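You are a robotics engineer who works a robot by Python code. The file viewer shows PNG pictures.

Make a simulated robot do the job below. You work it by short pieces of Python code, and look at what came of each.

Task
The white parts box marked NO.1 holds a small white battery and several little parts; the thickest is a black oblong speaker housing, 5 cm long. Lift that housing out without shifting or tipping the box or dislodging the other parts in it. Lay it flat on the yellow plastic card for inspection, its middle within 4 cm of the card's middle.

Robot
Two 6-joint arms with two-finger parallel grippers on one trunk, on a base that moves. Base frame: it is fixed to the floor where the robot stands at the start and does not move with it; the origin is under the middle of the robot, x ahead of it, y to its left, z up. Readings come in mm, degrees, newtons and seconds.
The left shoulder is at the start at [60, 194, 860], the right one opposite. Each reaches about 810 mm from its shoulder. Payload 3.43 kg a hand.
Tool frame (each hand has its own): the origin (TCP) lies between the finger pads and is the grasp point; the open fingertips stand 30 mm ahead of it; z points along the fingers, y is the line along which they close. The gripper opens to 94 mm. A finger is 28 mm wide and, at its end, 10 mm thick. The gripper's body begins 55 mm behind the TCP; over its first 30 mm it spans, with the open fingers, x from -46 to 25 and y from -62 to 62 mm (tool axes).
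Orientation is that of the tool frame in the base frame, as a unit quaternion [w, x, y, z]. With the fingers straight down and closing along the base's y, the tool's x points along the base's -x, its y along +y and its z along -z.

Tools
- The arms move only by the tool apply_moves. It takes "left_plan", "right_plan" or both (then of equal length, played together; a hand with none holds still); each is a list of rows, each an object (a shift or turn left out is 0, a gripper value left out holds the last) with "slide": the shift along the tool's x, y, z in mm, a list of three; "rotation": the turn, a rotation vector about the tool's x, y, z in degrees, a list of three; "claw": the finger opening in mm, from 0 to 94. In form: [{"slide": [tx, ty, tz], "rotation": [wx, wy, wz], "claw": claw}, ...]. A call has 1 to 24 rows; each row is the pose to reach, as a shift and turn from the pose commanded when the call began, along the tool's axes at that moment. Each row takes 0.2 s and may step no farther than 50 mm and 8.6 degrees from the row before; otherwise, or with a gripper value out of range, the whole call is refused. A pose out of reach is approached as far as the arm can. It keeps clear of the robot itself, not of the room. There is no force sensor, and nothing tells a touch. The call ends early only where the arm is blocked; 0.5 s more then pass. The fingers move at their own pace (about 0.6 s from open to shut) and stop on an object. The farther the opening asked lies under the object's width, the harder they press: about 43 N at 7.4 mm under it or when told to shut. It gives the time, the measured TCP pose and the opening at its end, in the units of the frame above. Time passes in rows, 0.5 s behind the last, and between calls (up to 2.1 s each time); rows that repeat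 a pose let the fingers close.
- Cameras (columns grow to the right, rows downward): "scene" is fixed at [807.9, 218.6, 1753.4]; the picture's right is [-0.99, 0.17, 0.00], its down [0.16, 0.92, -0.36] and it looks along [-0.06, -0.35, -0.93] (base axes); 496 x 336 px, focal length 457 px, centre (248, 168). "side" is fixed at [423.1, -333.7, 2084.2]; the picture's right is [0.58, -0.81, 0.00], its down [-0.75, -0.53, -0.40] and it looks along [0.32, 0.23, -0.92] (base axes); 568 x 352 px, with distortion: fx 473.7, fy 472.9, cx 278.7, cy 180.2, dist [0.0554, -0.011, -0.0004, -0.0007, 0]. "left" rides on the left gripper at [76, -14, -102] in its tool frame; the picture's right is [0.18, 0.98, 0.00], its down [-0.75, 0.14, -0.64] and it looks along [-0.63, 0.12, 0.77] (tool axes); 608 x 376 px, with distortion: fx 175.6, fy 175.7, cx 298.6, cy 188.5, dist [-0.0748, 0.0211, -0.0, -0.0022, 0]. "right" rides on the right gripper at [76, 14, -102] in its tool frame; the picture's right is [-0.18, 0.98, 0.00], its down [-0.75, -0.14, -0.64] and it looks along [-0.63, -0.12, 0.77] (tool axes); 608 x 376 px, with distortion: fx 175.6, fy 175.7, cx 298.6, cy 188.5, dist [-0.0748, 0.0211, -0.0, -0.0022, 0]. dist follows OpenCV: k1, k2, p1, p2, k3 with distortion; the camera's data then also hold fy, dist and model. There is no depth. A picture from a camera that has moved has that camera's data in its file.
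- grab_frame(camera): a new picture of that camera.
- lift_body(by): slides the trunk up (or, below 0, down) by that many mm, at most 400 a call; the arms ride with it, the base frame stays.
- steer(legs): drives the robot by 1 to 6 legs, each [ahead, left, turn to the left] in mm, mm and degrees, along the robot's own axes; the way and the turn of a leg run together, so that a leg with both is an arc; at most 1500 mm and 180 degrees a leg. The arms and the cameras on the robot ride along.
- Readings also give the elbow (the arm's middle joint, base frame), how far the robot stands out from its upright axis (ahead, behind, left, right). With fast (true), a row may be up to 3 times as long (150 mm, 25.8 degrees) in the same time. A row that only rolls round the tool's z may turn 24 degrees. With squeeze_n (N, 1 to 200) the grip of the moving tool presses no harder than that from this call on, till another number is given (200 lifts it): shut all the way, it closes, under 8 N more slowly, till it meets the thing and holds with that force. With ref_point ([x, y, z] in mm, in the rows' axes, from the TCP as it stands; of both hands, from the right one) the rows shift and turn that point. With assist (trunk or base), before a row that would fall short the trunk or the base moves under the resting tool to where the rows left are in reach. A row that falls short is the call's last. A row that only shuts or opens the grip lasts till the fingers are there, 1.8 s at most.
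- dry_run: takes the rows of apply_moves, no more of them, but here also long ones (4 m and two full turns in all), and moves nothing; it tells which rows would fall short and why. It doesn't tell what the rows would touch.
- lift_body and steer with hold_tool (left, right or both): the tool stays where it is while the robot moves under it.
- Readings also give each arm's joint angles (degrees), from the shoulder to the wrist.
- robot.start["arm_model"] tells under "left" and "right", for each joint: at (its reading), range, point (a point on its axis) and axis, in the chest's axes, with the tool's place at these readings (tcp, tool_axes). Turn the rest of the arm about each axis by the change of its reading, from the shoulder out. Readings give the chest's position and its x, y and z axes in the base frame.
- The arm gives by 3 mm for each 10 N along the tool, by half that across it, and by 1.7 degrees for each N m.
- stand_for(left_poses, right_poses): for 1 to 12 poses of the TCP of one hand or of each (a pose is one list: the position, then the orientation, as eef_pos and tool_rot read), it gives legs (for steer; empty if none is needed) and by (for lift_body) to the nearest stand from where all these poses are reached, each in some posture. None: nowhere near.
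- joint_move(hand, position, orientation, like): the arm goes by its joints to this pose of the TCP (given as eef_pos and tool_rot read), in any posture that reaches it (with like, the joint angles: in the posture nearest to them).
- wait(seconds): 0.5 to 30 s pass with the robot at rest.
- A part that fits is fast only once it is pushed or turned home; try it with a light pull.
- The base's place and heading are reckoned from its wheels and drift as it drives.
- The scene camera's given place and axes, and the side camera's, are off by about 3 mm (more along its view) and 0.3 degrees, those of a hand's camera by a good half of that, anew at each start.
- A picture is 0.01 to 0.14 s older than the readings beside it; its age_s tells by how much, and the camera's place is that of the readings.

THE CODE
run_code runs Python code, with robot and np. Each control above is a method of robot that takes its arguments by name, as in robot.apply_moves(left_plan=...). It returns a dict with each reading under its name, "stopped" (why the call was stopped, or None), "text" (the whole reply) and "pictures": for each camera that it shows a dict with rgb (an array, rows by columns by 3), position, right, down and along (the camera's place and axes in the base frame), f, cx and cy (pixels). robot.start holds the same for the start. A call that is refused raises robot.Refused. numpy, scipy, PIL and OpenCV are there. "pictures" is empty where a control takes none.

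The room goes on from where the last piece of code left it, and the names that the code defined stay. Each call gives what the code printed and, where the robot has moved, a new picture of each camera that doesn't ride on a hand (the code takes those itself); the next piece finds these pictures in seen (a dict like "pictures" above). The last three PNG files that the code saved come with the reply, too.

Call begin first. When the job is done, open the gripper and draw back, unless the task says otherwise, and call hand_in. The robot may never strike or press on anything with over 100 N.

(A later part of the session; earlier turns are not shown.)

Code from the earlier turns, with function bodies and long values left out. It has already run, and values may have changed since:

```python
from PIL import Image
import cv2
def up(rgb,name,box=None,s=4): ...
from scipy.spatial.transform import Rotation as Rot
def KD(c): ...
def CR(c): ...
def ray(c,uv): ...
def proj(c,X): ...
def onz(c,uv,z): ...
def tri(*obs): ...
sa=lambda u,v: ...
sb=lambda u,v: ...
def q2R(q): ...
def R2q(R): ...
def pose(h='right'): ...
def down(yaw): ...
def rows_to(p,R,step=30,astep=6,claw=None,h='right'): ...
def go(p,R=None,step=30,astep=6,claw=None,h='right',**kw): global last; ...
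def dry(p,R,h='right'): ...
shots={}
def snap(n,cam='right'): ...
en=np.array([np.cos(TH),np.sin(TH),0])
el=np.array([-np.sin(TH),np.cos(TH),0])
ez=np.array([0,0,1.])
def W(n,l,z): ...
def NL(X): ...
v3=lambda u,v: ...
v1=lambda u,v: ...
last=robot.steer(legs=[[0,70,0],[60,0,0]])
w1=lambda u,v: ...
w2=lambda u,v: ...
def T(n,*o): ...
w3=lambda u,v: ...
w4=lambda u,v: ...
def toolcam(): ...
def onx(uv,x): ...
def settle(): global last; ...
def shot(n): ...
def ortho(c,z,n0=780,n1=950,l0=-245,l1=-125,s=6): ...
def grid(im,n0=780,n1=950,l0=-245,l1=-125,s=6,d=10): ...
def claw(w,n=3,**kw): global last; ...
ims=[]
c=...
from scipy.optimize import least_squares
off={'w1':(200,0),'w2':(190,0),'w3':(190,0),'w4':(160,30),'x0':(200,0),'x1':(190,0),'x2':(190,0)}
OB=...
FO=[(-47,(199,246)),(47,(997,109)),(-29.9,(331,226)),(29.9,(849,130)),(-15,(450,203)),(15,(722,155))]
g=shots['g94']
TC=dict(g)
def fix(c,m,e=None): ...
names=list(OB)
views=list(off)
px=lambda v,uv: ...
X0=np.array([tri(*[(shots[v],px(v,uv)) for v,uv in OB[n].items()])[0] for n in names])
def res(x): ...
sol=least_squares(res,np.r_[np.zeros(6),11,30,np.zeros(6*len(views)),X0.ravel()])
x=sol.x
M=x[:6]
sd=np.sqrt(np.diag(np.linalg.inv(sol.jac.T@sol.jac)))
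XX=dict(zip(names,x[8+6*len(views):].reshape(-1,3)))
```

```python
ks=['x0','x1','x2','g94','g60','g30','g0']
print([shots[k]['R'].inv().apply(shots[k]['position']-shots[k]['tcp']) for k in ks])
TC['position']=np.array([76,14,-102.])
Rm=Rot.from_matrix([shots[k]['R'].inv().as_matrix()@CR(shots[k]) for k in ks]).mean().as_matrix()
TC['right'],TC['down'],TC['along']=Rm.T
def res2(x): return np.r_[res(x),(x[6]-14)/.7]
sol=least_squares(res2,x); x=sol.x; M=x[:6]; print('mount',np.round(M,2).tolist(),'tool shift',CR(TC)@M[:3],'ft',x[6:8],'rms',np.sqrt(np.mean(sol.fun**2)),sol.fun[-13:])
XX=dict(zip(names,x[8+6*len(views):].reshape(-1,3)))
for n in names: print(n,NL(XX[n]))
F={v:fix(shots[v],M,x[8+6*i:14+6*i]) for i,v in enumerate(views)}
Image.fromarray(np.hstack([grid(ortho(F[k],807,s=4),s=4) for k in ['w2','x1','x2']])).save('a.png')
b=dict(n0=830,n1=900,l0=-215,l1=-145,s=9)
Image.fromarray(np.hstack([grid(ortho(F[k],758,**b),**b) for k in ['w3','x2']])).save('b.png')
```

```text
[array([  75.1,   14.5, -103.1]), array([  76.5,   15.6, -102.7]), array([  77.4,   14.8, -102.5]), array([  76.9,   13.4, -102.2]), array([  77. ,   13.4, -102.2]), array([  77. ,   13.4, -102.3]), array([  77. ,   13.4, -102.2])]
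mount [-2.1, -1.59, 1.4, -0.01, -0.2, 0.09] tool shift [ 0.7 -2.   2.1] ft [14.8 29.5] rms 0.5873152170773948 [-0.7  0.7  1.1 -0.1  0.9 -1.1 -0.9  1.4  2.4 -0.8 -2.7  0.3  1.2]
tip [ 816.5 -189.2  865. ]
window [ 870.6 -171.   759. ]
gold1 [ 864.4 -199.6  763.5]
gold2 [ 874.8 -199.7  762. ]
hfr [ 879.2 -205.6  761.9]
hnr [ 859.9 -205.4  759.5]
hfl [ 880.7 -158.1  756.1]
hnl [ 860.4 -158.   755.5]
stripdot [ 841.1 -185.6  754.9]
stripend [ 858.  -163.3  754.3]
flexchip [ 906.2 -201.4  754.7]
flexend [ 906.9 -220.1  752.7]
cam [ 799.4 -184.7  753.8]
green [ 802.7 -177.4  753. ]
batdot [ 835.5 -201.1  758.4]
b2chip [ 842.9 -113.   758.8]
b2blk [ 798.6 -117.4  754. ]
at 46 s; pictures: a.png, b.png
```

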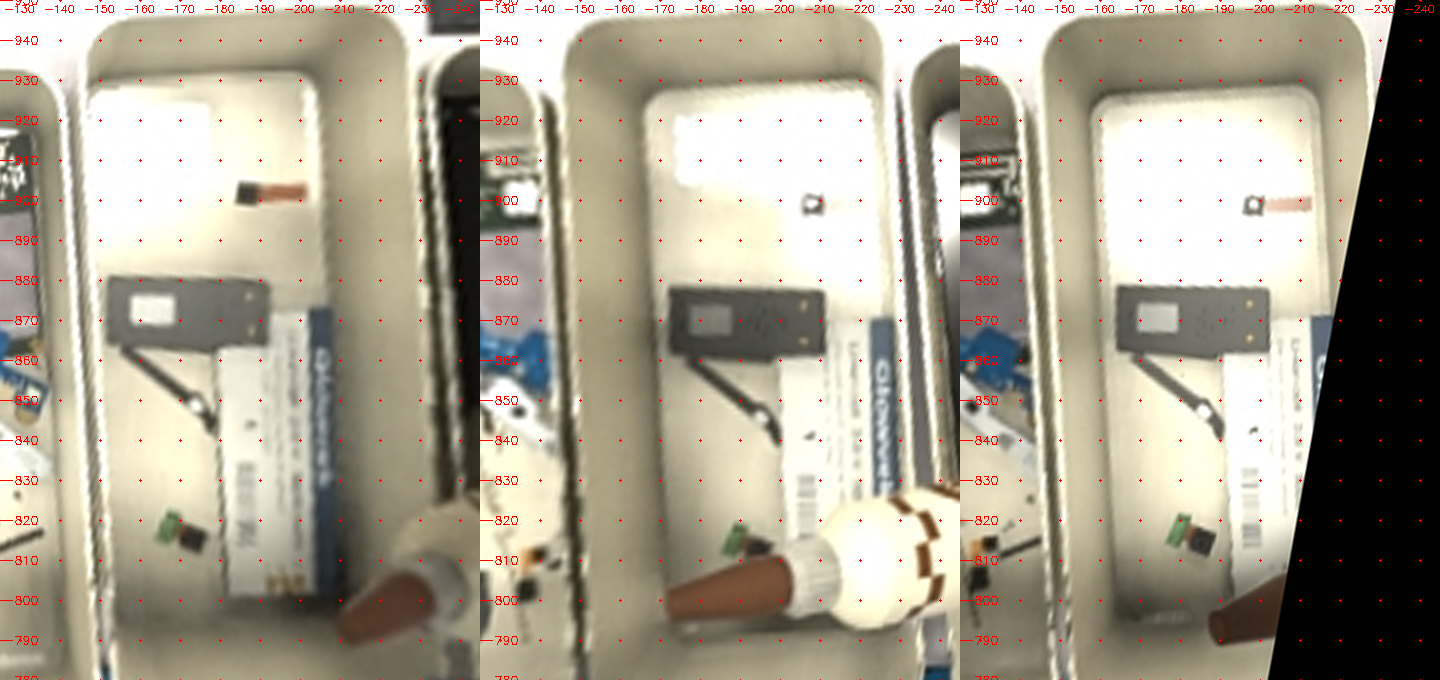

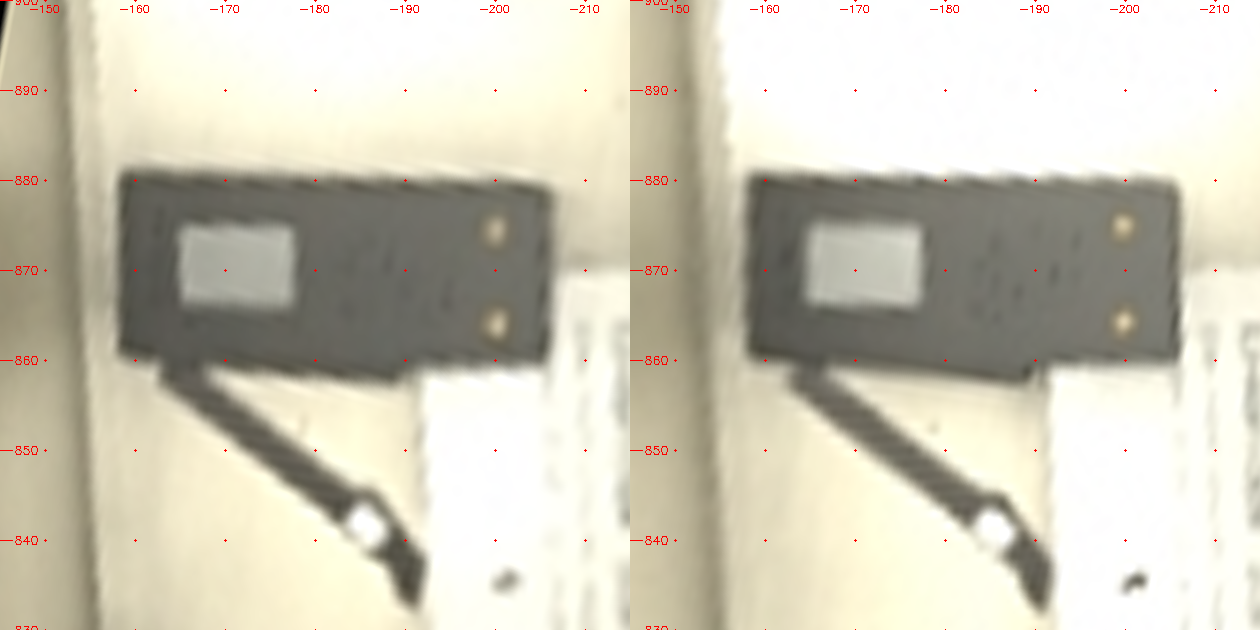

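```python
def lean(yaw,th,ph): return Rot.from_rotvec(el*th-en*ph,degrees=True)*down(yaw)
RG=lean(104.5,3.2,3); AX=-RG.apply([0,0,1]); print(NL(AX))
TIP=W(869.3,-173.8,755.5)
def tcp_at(h): return TIP+AX*(h+30)
for n in ['tip']: print('tube tip in tool',RG.inv().apply(XX[n]-tcp_at(0)))
dry(tcp_at(0),RG)
go(tcp_at(125),RG,step=20)
go(tcp_at(80),RG,step=15)
go(tcp_at(45),RG,step=10)
c=shot('d45'); up(c['rgb'],'a.png',None,2.3)
def tipnow():
    p,R=pose(); return NL(p+R.apply([0,0,30]))
print(tipnow(), NL(TIP+AX*45))
up(c['rgb'],'b.png',(230,60,400,200),7)
```

```text
[0.1 0.1 1. ]
tube tip in tool [ 23.6  57.9 -75.4]
every row is in reach
at [886.9  97.8 907. ] err [-1.1 -0.4 -3. ] ang 0.3 grip 29.8 j [-11.9, 66.0, 0.0, 48.6, -22.5, 74.7, -67.7]
at [886.6  96.3 867.6] err [0.3 1.1 2.4] ang 0.4 grip 29.8 j [-10.5, 69.4, 0.0, 49.7, -23.8, 70.7, -67.0]
at [886.2  93.2 831.4] err [1.2 0.3 1.1] ang 0.1 grip 29.8 j [-8.9, 71.7, 0.0, 51.8, -24.4, 65.6, -66.5]
[ 873.1 -171.4  801. ] [ 871.8 -171.4  800.4]
at 50 s; pictures: scene, side, a.png, b.png
```

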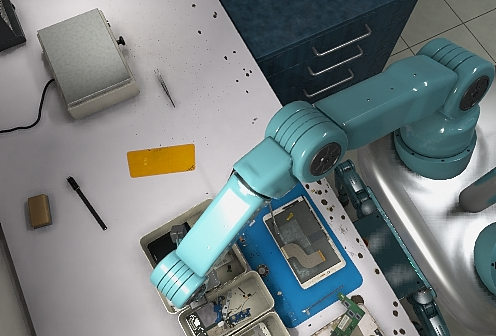

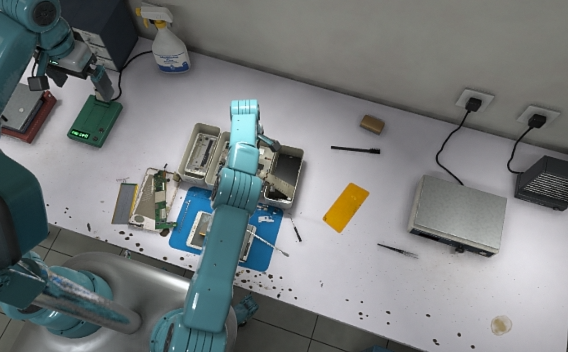

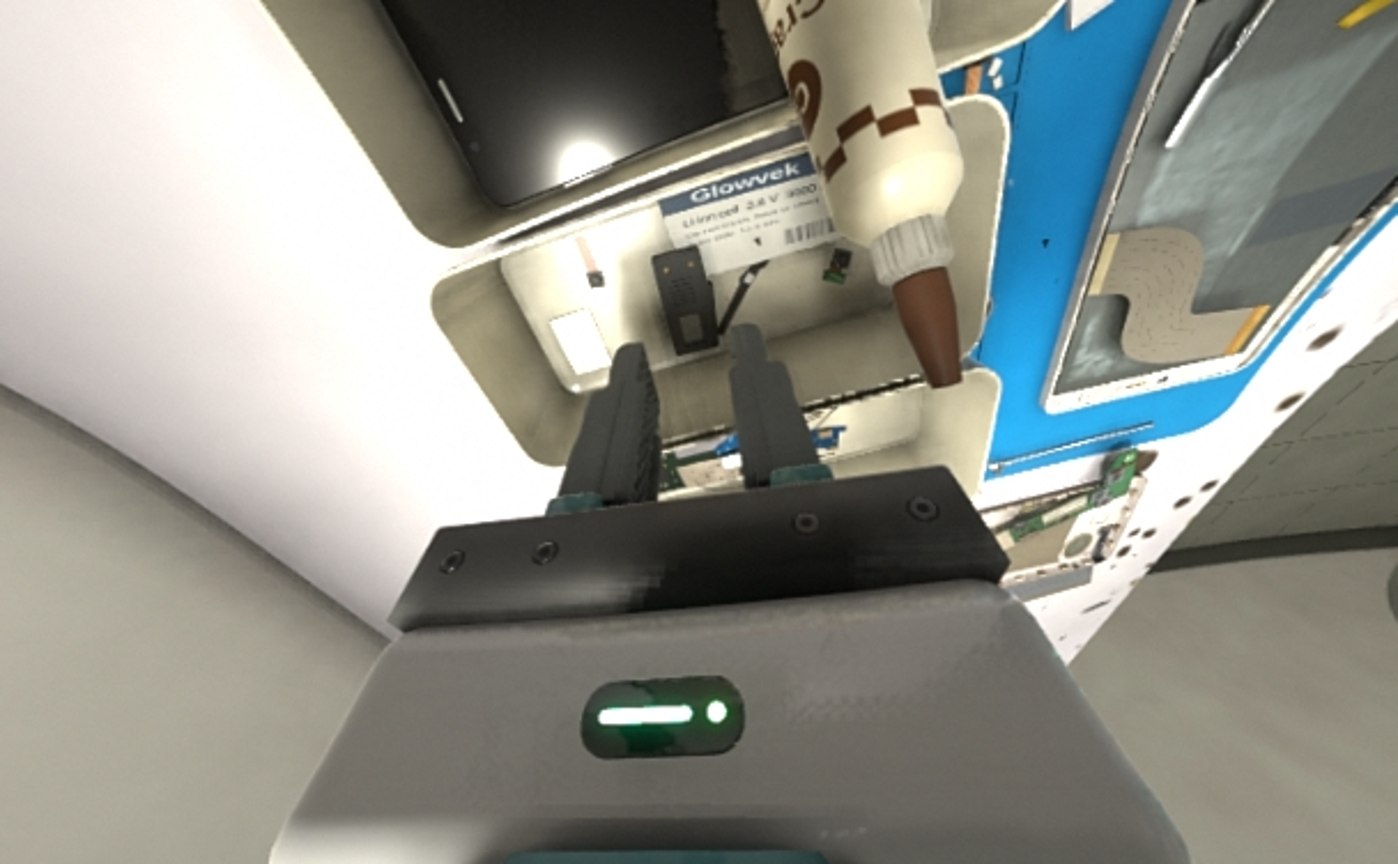

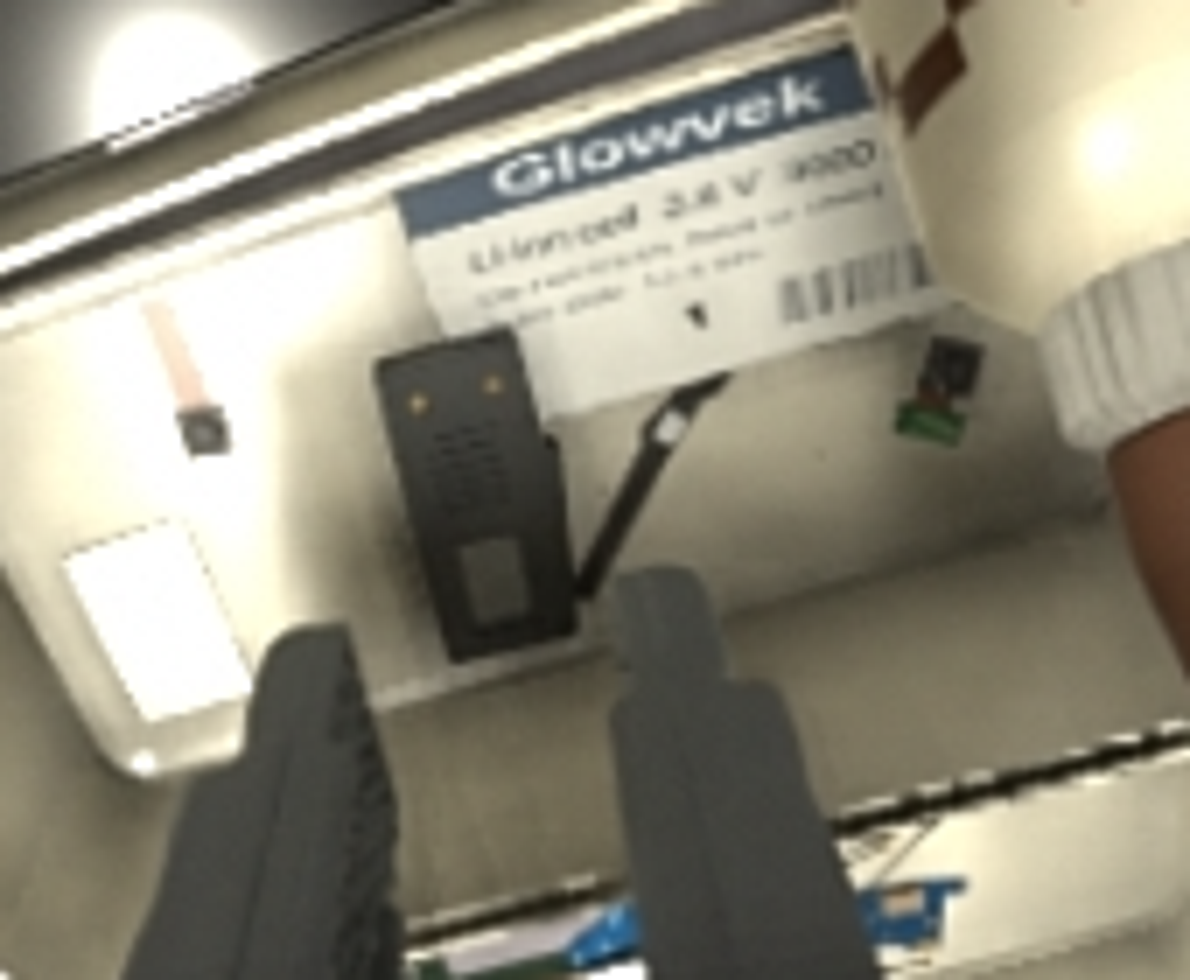

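```python
TF=fix(TC,M)
def cam_of(p,R):
    c=dict(TF); c['position']=p+R.apply(TF['position'])
    for k in ['right','down','along']: c[k]=R.apply(TF[k])
    return c
def locate(c,obs):
    p0,R0=c['tcp'],c['R']
    def f(e):
        cc=cam_of(p0+e[:3],Rot.from_rotvec(e[3:],degrees=True)*R0)
        return np.concatenate([e[:3]/3,e[3:]/.15]+[(proj(cc,XX[n])[0]-uv)/(1.5 if n=='tip' else .35) for n,uv in obs.items()])
    s=least_squares(f,np.zeros(6)); e=s.x; p=p0+e[:3]; R=Rot.from_rotvec(e[3:],degrees=True)*R0
    print('corr',NL(e[:3]),np.round(e[3:],2).tolist(),'rms %.2f'%np.sqrt(np.mean(s.fun[6:]**2)),'tip',NL(p+R.apply([0,0,30])))
    print(' target in tool',R.inv().apply(TIP-p)-[0,0,30],'tube in tool',R.inv().apply(XX['tip']-p),'rot err',(R.inv()*RG).as_rotvec(degrees=True))
    return p,R
b7=lambda u,v:np.array([230+u/7,60+v/7])
p,R=locate(c,dict(gold1=b7(493,383),gold2=b7(419,402),window=b7(496,581),stripdot=b7(667,427),flexchip=b7(204,429),cam=b7(953,366),green=b7(930,423),batdot=b7(696,315),tip=np.array([945,378])/2.3))
def slide(d,n=2,rot=(0,0,0),**kw):
    global last
    last=robot.apply_moves(right_plan=[{'slide':(np.array(d,float)*i/n).tolist(),'rotation':(np.array(rot,float)*i/n).tolist()} for i in range(1,n+1)],**kw)
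    if last['stopped']: print('STOPPED',last['stopped'])
slide([0,0,20],5)
c=shot('d25'); print(tipnow(),last['chest position']); up(c['rgb'],'a.png',None,2.3); up(c['rgb'],'b.png',(230,60,400,200),7)
```

```text
corr [-1.4 -0.4  0.5] [-0.03, -0.06, 0.03] rms 0.61 tip [ 871.7 -171.8  801.5]
 target in tool [-0.4 -0.  46.1] tube in tool [ 23.1  57.6 -29.4] rot err [-0.1  0.  -0. ]
[ 871.9 -172.9  779.5] [271.9, 17.5, 1060.8]
at 52 s; pictures: scene, side, a.png, b.png
```

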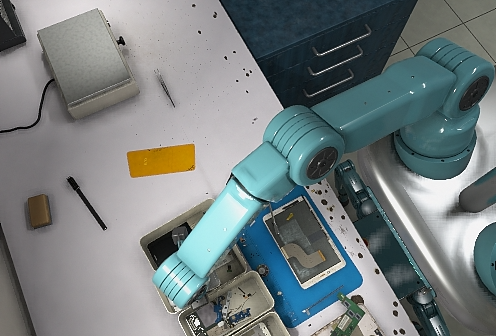

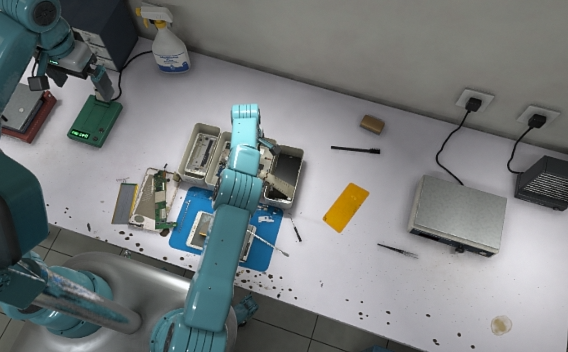

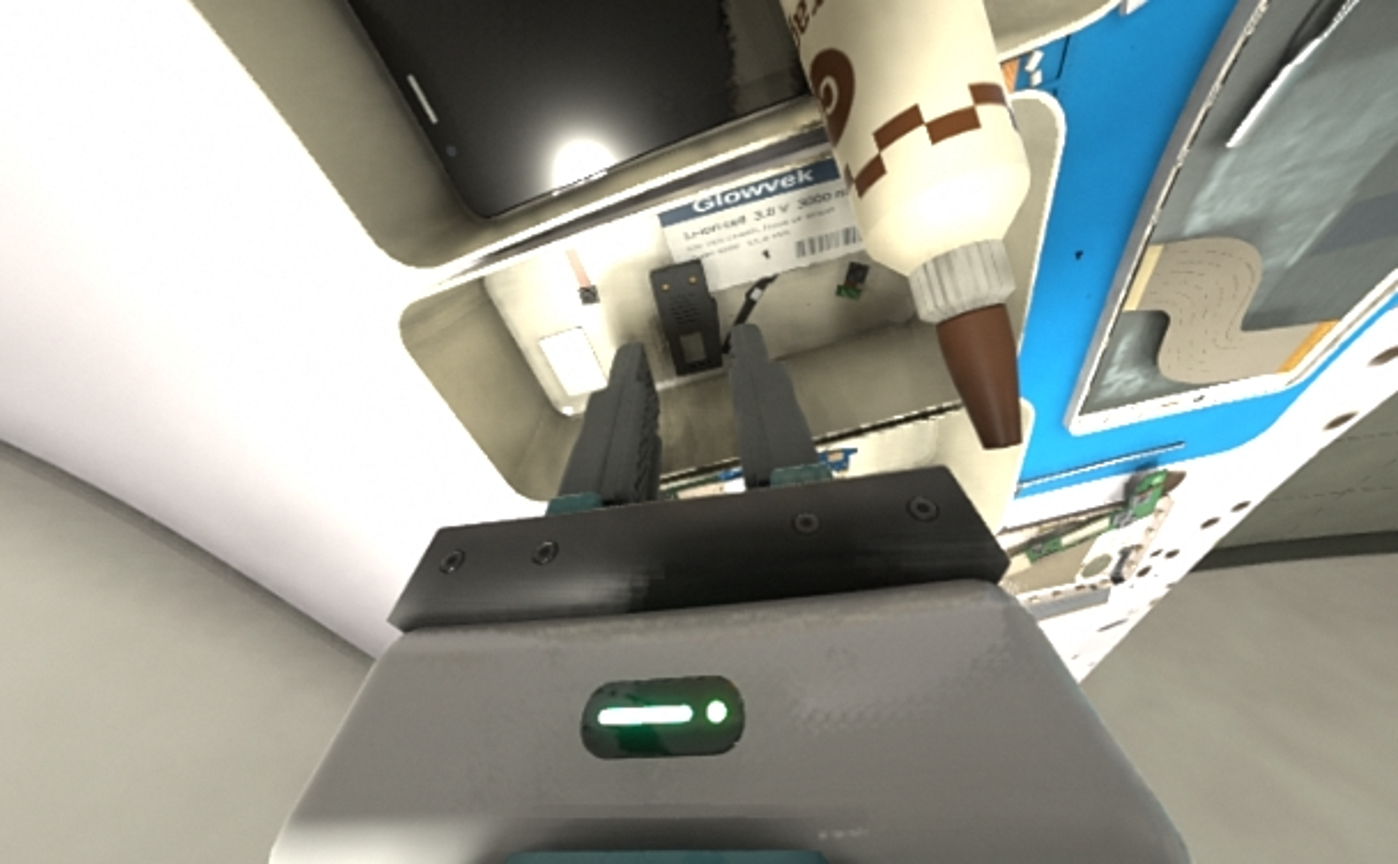

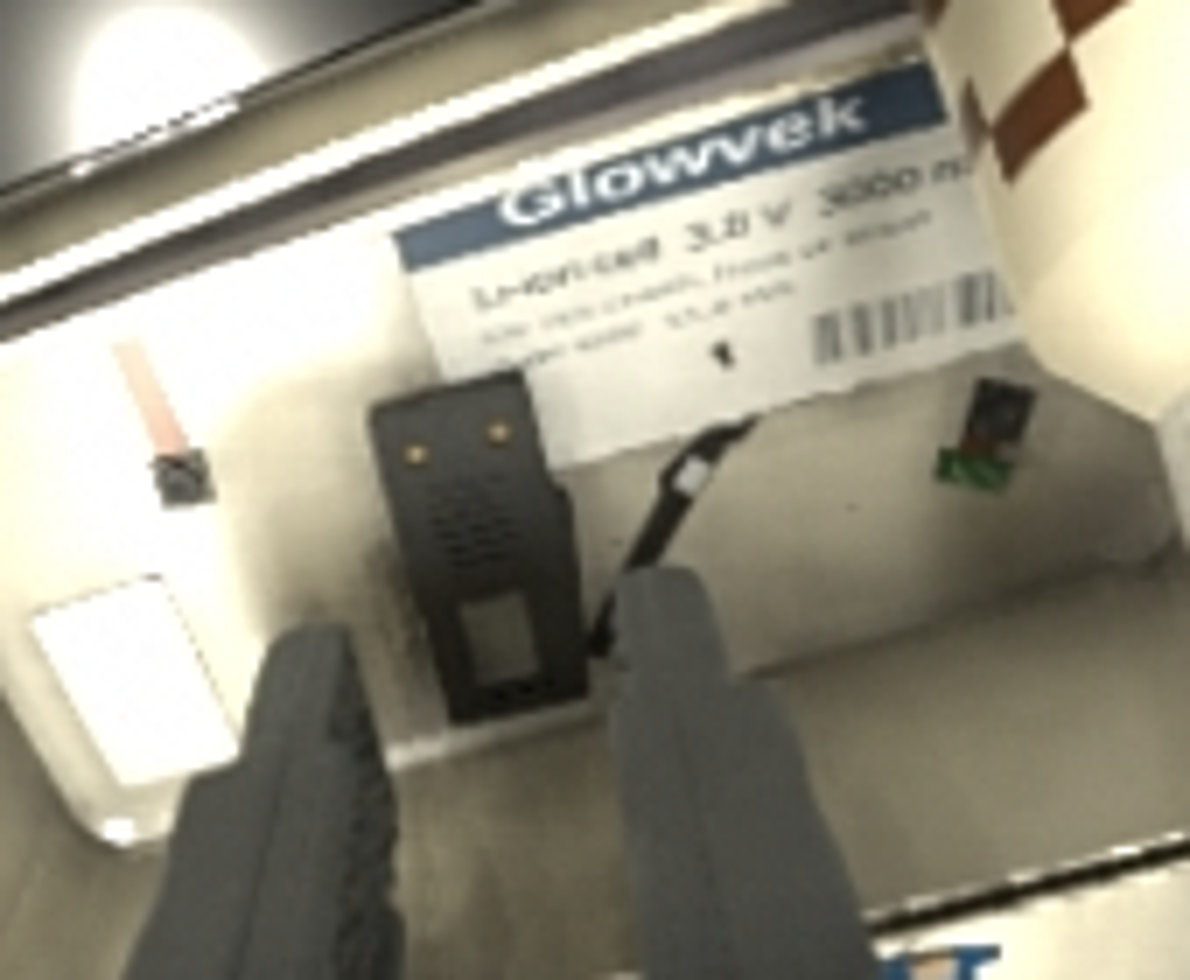

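```python
p,R=locate(c,dict(gold1=b7(498,431),gold2=b7(416,454),window=b7(499,638),stripdot=b7(690,477),flexchip=b7(183,477),cam=b7(1001,409),green=b7(974,470),batdot=b7(722,354),tip=np.array([1000,440])/2.3))
d=R.inv().apply(TIP-p)-[0,0,30]
slide([d[0]*.7,d[1]*.7,d[2]-8],6)
c=shot('d8'); print(tipnow(),last['chest position']); up(c['rgb'],'a.png',None,2.3); up(c['rgb'],'b.png',(230,60,400,200),7)
```

```text
corr [-0.7 -0.1  2.9] [0.03, -0.12, 0.12] rms 0.77 tip [ 871.2 -173.   782.4]
 target in tool [-0.5  0.5 27. ] tube in tool [ 22.9  58.1 -48.6] rot err [-0.1  0.2 -0.1]
[ 870.7 -173.5  762. ] [271.9, 17.5, 1060.8]
at 54 s; pictures: scene, side, a.png, b.png
```

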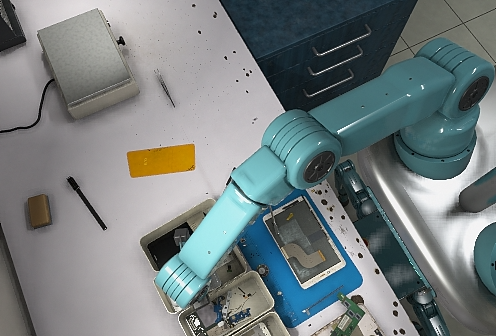

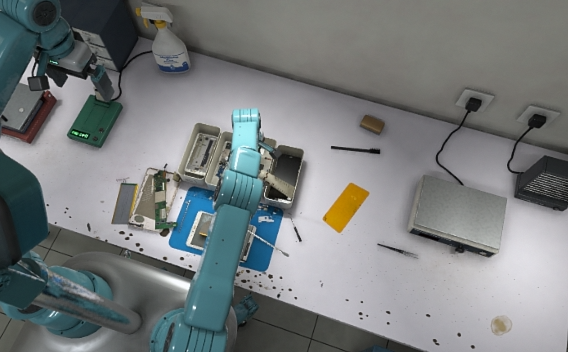

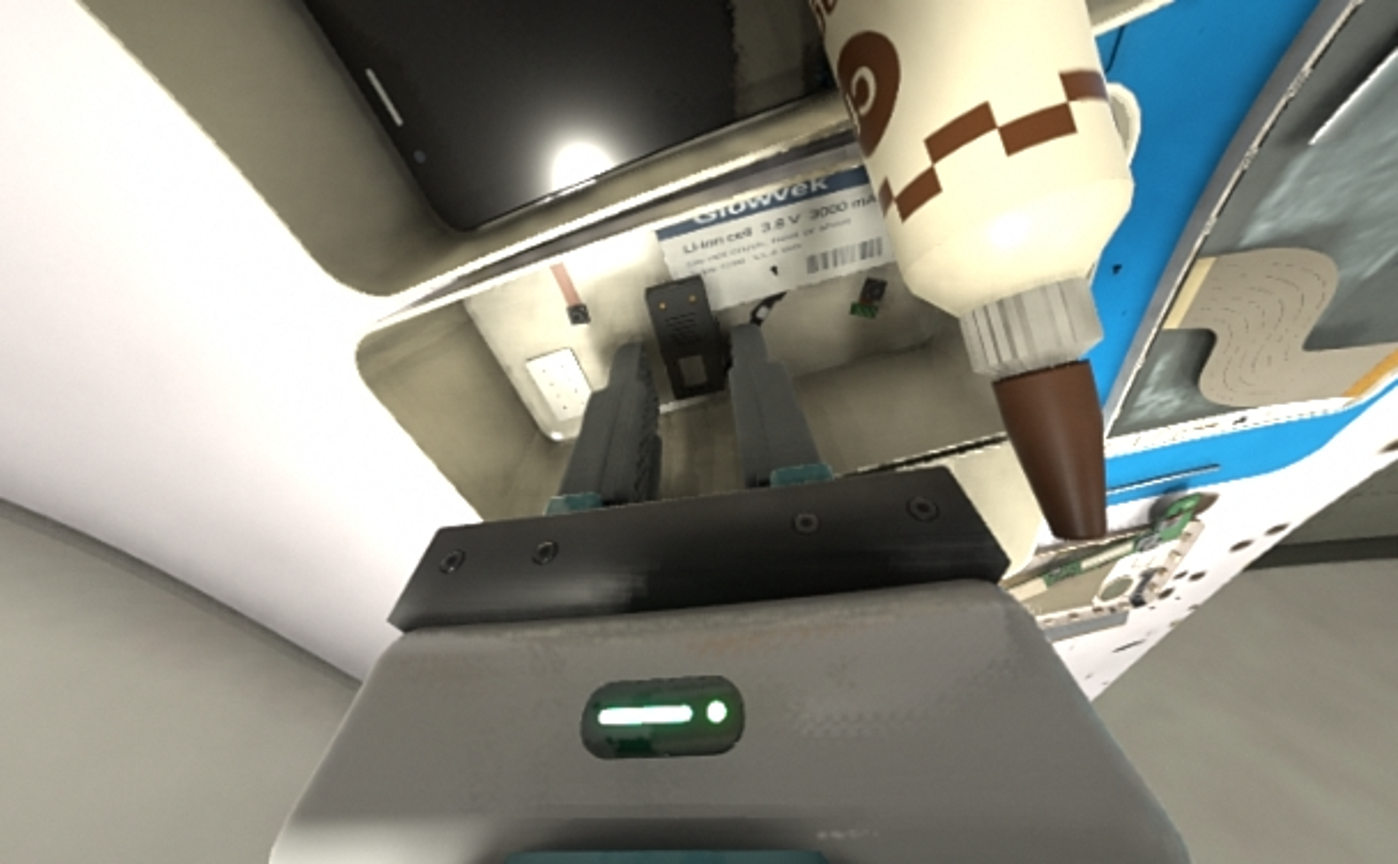

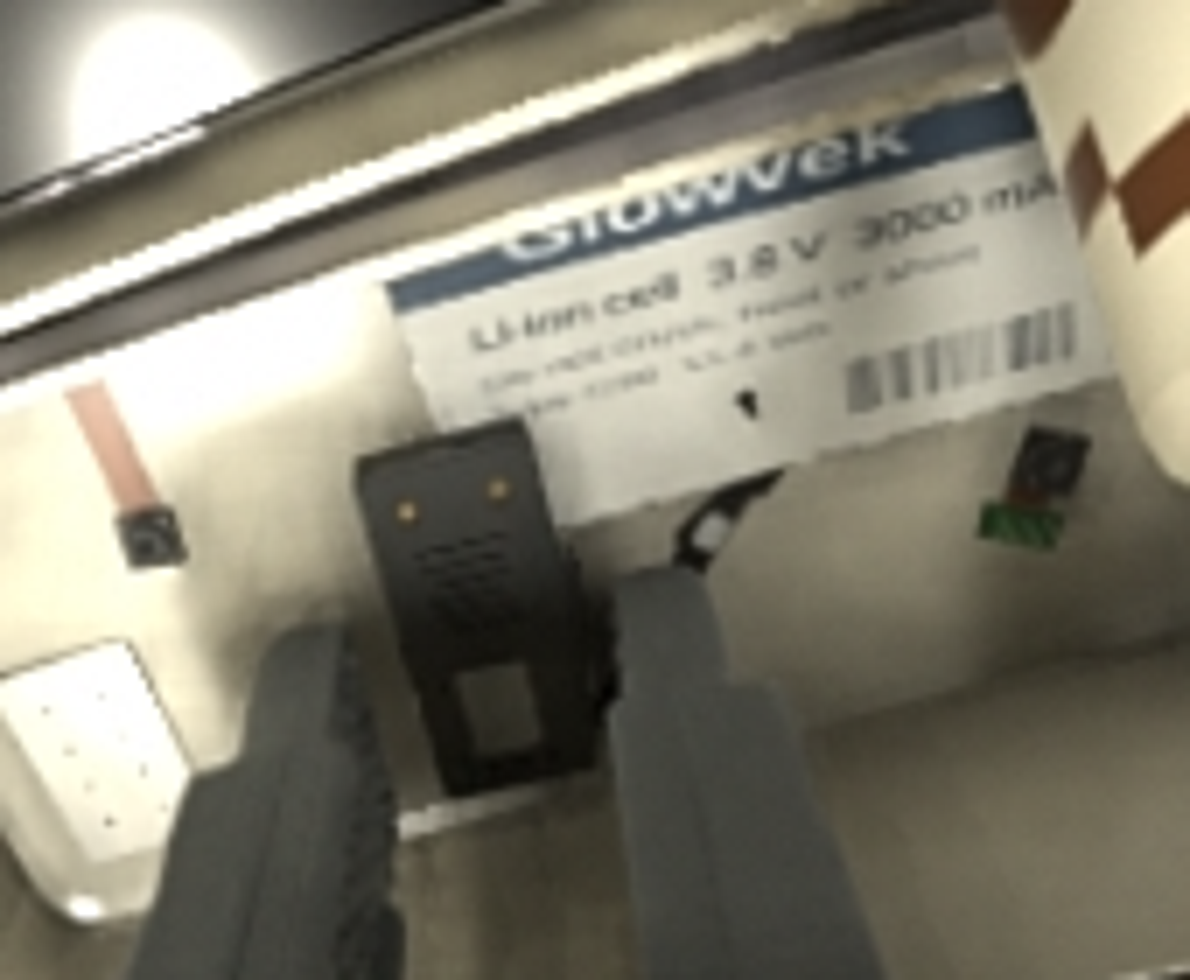

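```python
p,R=locate(c,dict(gold1=b7(498,488),gold2=b7(406,511),window=b7(498,707),stripdot=b7(711,533),flexchip=b7(151,536),cam=b7(1050,462),green=b7(1021,526),batdot=b7(747,403),tip=np.array([1077,530])/2.3))
def gray(c): return cv2.cvtColor(np.asarray(c['rgb']).astype(np.uint8),cv2.COLOR_RGB2GRAY)
trk=np.float32([[997,128],[930,165],[1065,100],[995,380],[1088,362],[773,270],[578,313],[870,295],[384,97]])/2.3
def flow(c0,c1,pts):
    q,st,_=cv2.calcOpticalFlowPyrLK(gray(c0),gray(c1),pts.reshape(-1,1,2),None,winSize=(15,15),maxLevel=2)
    return q.reshape(-1,2)
depth=0; prev=c; pts=trk.copy(); log=[]
def stepdown(dz):
    global depth,prev,pts
    slide([0,0,dz],2); depth+=dz
    c=shot('s%.1f'%depth); q=flow(prev,c,pts); f=np.linalg.norm(q-pts,axis=1)/abs(dz)
    print('depth',depth,'tip',tipnow(),'px/mm',np.round(f,2).tolist()); prev=c; pts=q; return c
for dz in [2,2,1.5]: c=stepdown(dz)
up(c['rgb'],'b.png',(230,60,400,200),7)
```

```text
corr [-0.8 -0.2  1.6] [0.07, -0.13, 0.11] rms 0.72 tip [ 869.9 -173.7  763.6]
 target in tool [-0.3  0.2  8.1] tube in tool [ 23.   57.7 -67.6] rot err [-0.2  0.1  0.1]
depth 2 tip [ 871.  -173.4  757.5] px/mm [3.9100000858306885, 3.180000066757202, 4.679999828338623, 3.5799999237060547, 4.300000190734863, 0.8799999952316284, 0.699999988079071, 1.0199999809265137, 0.5299999713897705]
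depth 4 tip [ 870.5 -173.7  757.3] px/mm [1.7799999713897705, 1.7599999904632568, 1.7899999618530273, 2.4000000953674316, 2.630000114440918, 1.1200000047683716, 1.3200000524520874, 0.699999988079071, 36.63999938964844]
depth 5.5 tip [ 870.2 -175.4  756.2] px/mm [3.25, 2.319999933242798, 4.320000171661377, 2.759999990463257, 2.380000114440918, 0.6700000166893005, 0.18000000715255737, 0.699999988079071, 0.5400000214576721]
at 59 s; pictures: scene, side, b.png
```

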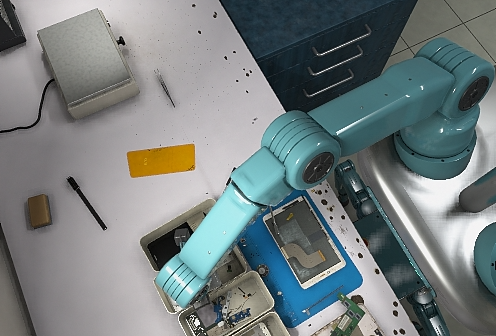

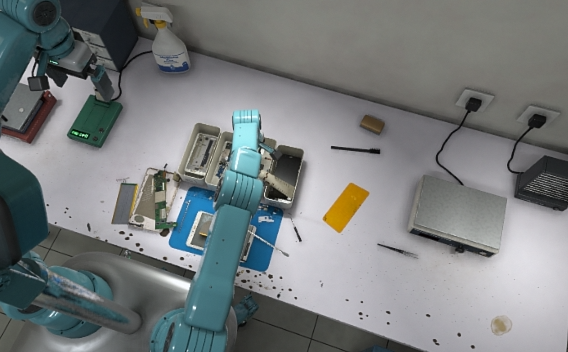

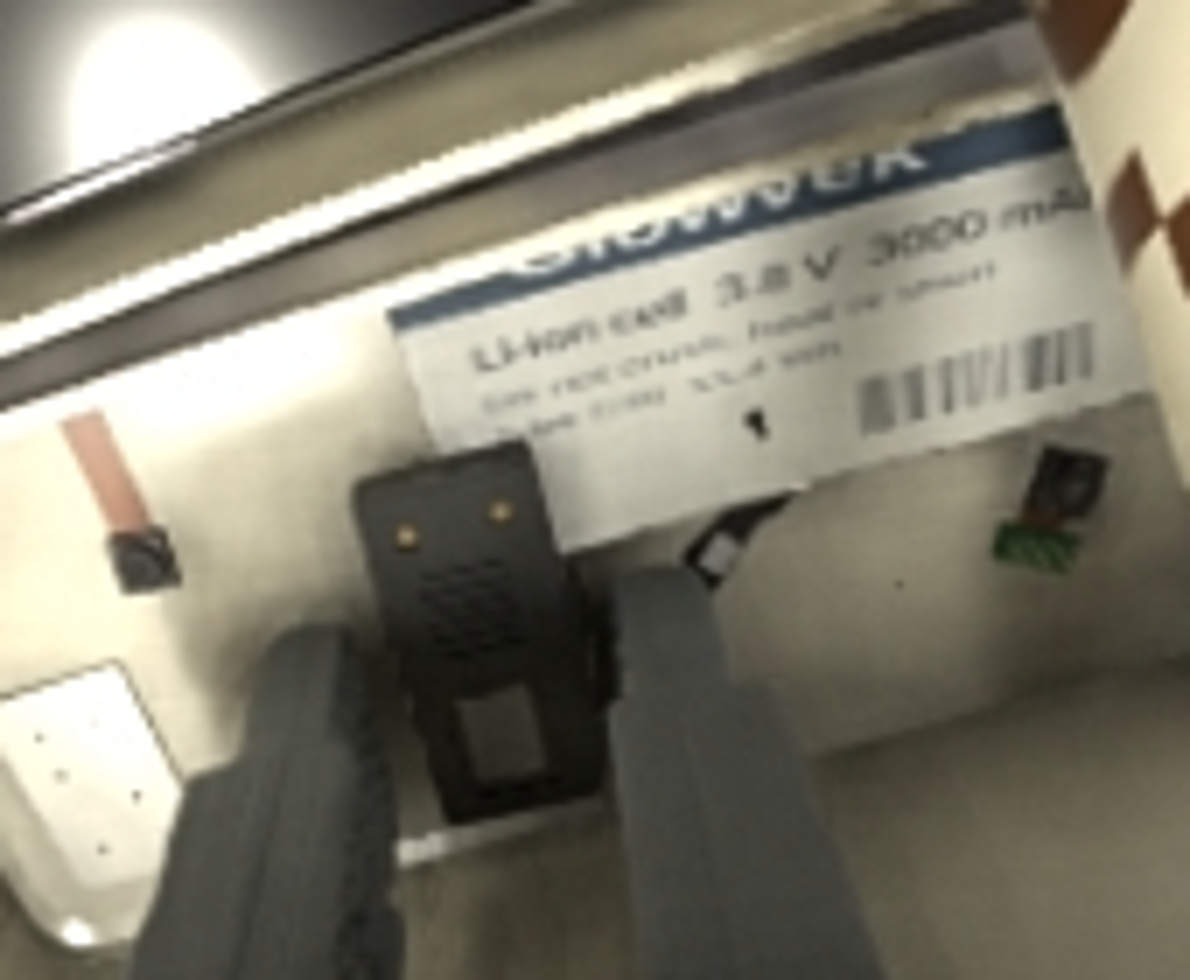

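```python
p,R=locate(c,dict(gold1=b7(501,511),gold2=b7(405,536),window=b7(503,733),stripdot=b7(718,554),flexchip=b7(143,559),cam=b7(1069,484),green=b7(1036,548),batdot=b7(756,424)))
up(c['rgb'],'a.png',None,2.3)
c=stepdown(1.5)
up(c['rgb'],'b.png',(230,60,400,200),7)
```

```text
corr [-0.5  0.9  2. ] [0.03, -0.11, 0.09] rms 0.94 tip [ 869.8 -174.5  758.2]
 target in tool [-0.8  0.4  2.7] tube in tool [ 22.6  57.9 -72.9] rot err [-0.2  0.1  0.1]
depth 7.0 tip [ 870.5 -174.8  754.5] px/mm [3.950000047683716, 2.740000009536743, 5.510000228881836, 2.930000066757202, 4.989999771118164, 0.3799999952316284, 0.7599999904632568, 0.6899999976158142, 0.7699999809265137]
at 60 s; pictures: scene, side, a.png, b.png
```

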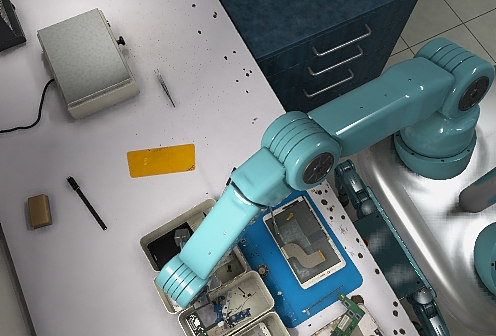

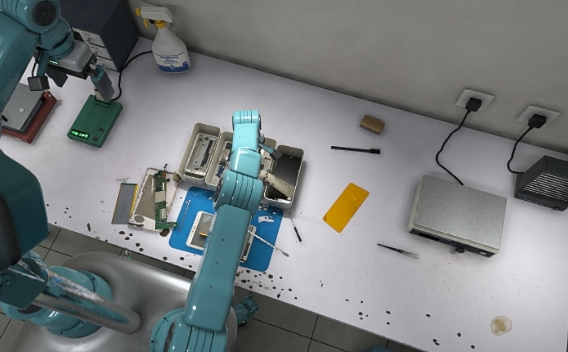

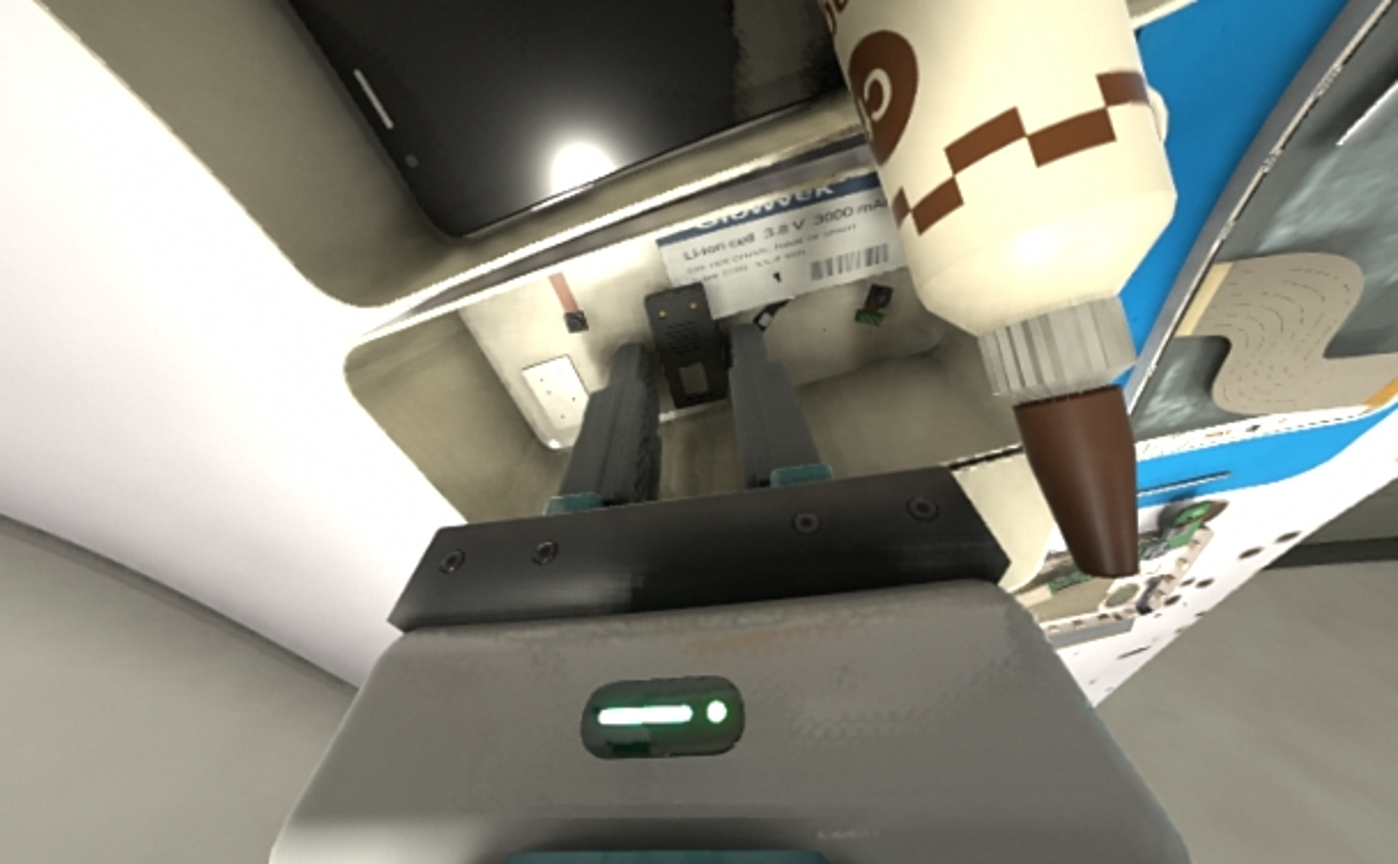

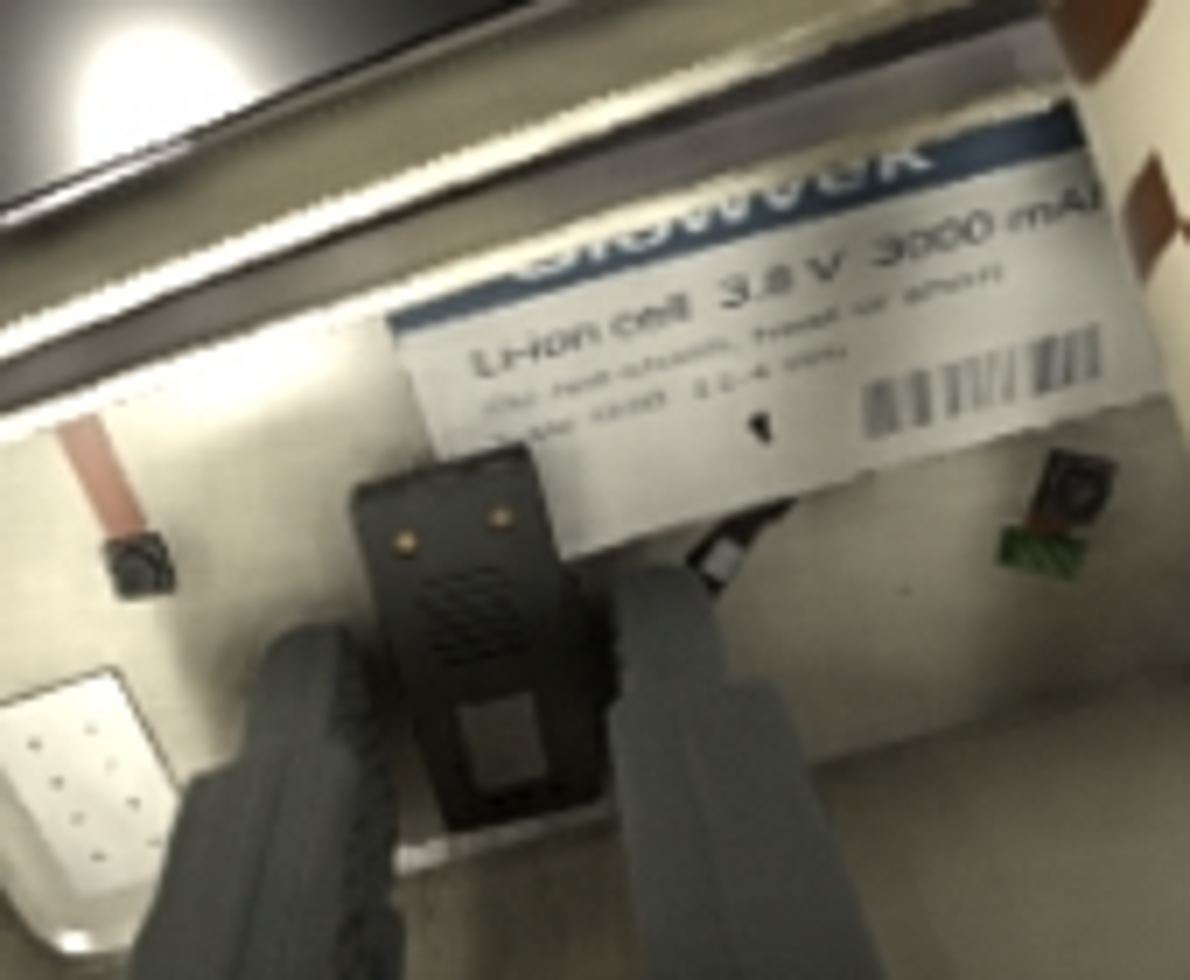

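```python
slide([-1,0.3,0],2); c=shot('s7b'); pts=flow(prev,c,pts); prev=c; print(tipnow())
c=stepdown(1.2)
up(c['rgb'],'a.png',(230,60,400,200),7)
c=stepdown(1.0)
up(c['rgb'],'b.png',(230,60,400,200),7)
```

```text
[ 869.2 -174.6  755. ]
depth 8.2 tip [ 869.2 -174.6  754.4] px/mm [1.350000023841858, 0.9200000166893005, 1.940000057220459, 1.190000057220459, 1.0099999904632568, 0.1899999976158142, 0.1599999964237213, 0.30000001192092896, 0.3100000023841858]
depth 9.2 tip [ 869.3 -174.6  754.3] px/mm [0.30000001192092896, 0.1899999976158142, 0.47999998927116394, 0.1899999976158142, 0.4099999964237213, 0.15000000596046448, 0.12999999523162842, 0.10999999940395355, 0.3799999952316284]
at 65 s; pictures: scene, side, a.png, b.png
```

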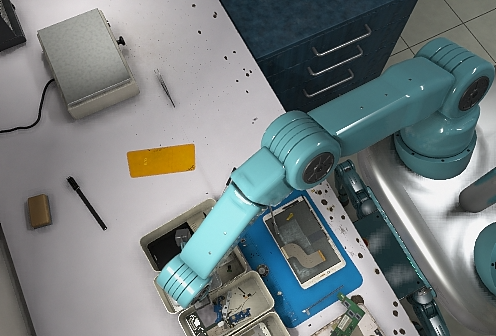

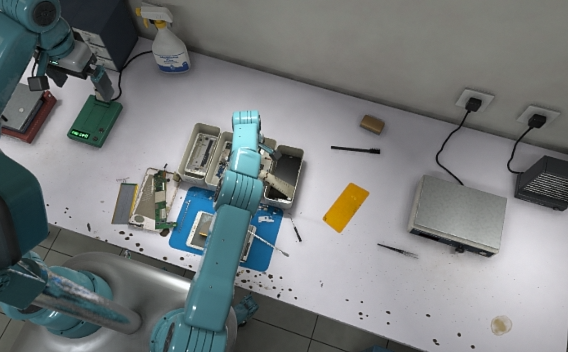

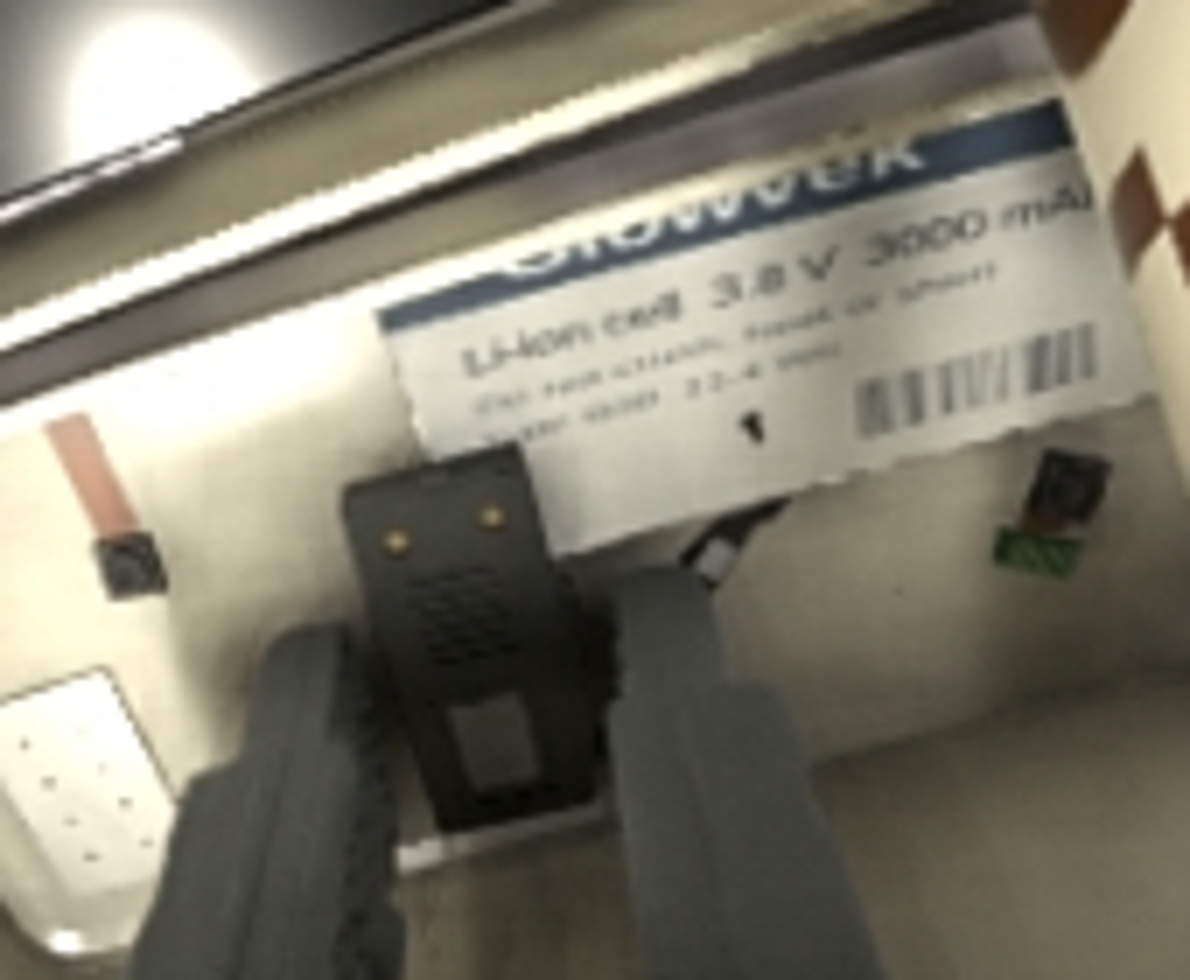

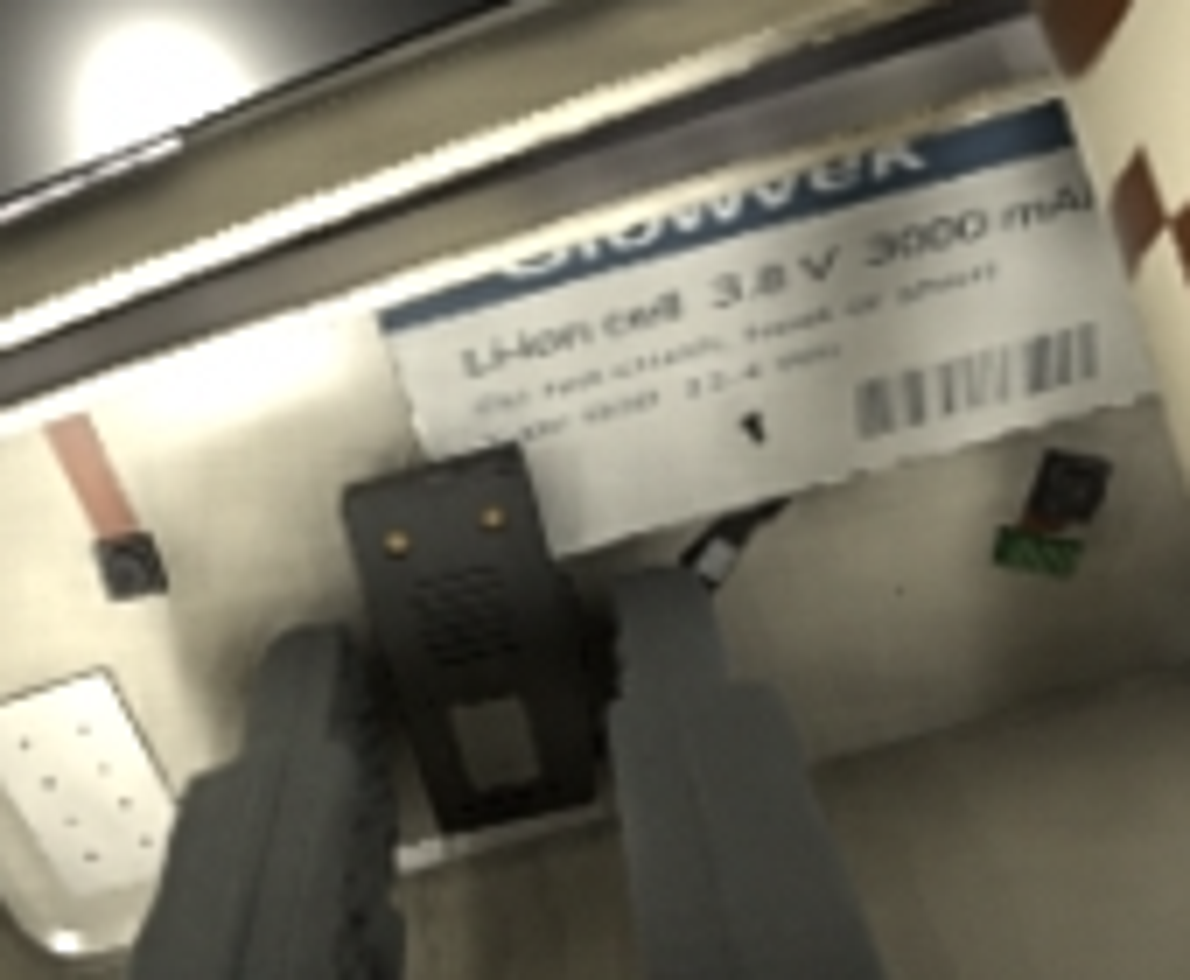

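```python
c=stepdown(-2.2)
up(c['rgb'],'b.png',(230,60,400,200),7)
```

```text
depth 6.999999999999999 tip [ 871.4 -173.7  754.8] px/mm [2.6700000762939453, 2.309999942779541, 3.0899999141693115, 2.0299999713897705, 1.7699999809265137, 0.5899999737739563, 0.5299999713897705, 0.3499999940395355, 1.3799999952316284]
at 67 s; pictures: scene, side, b.png
```

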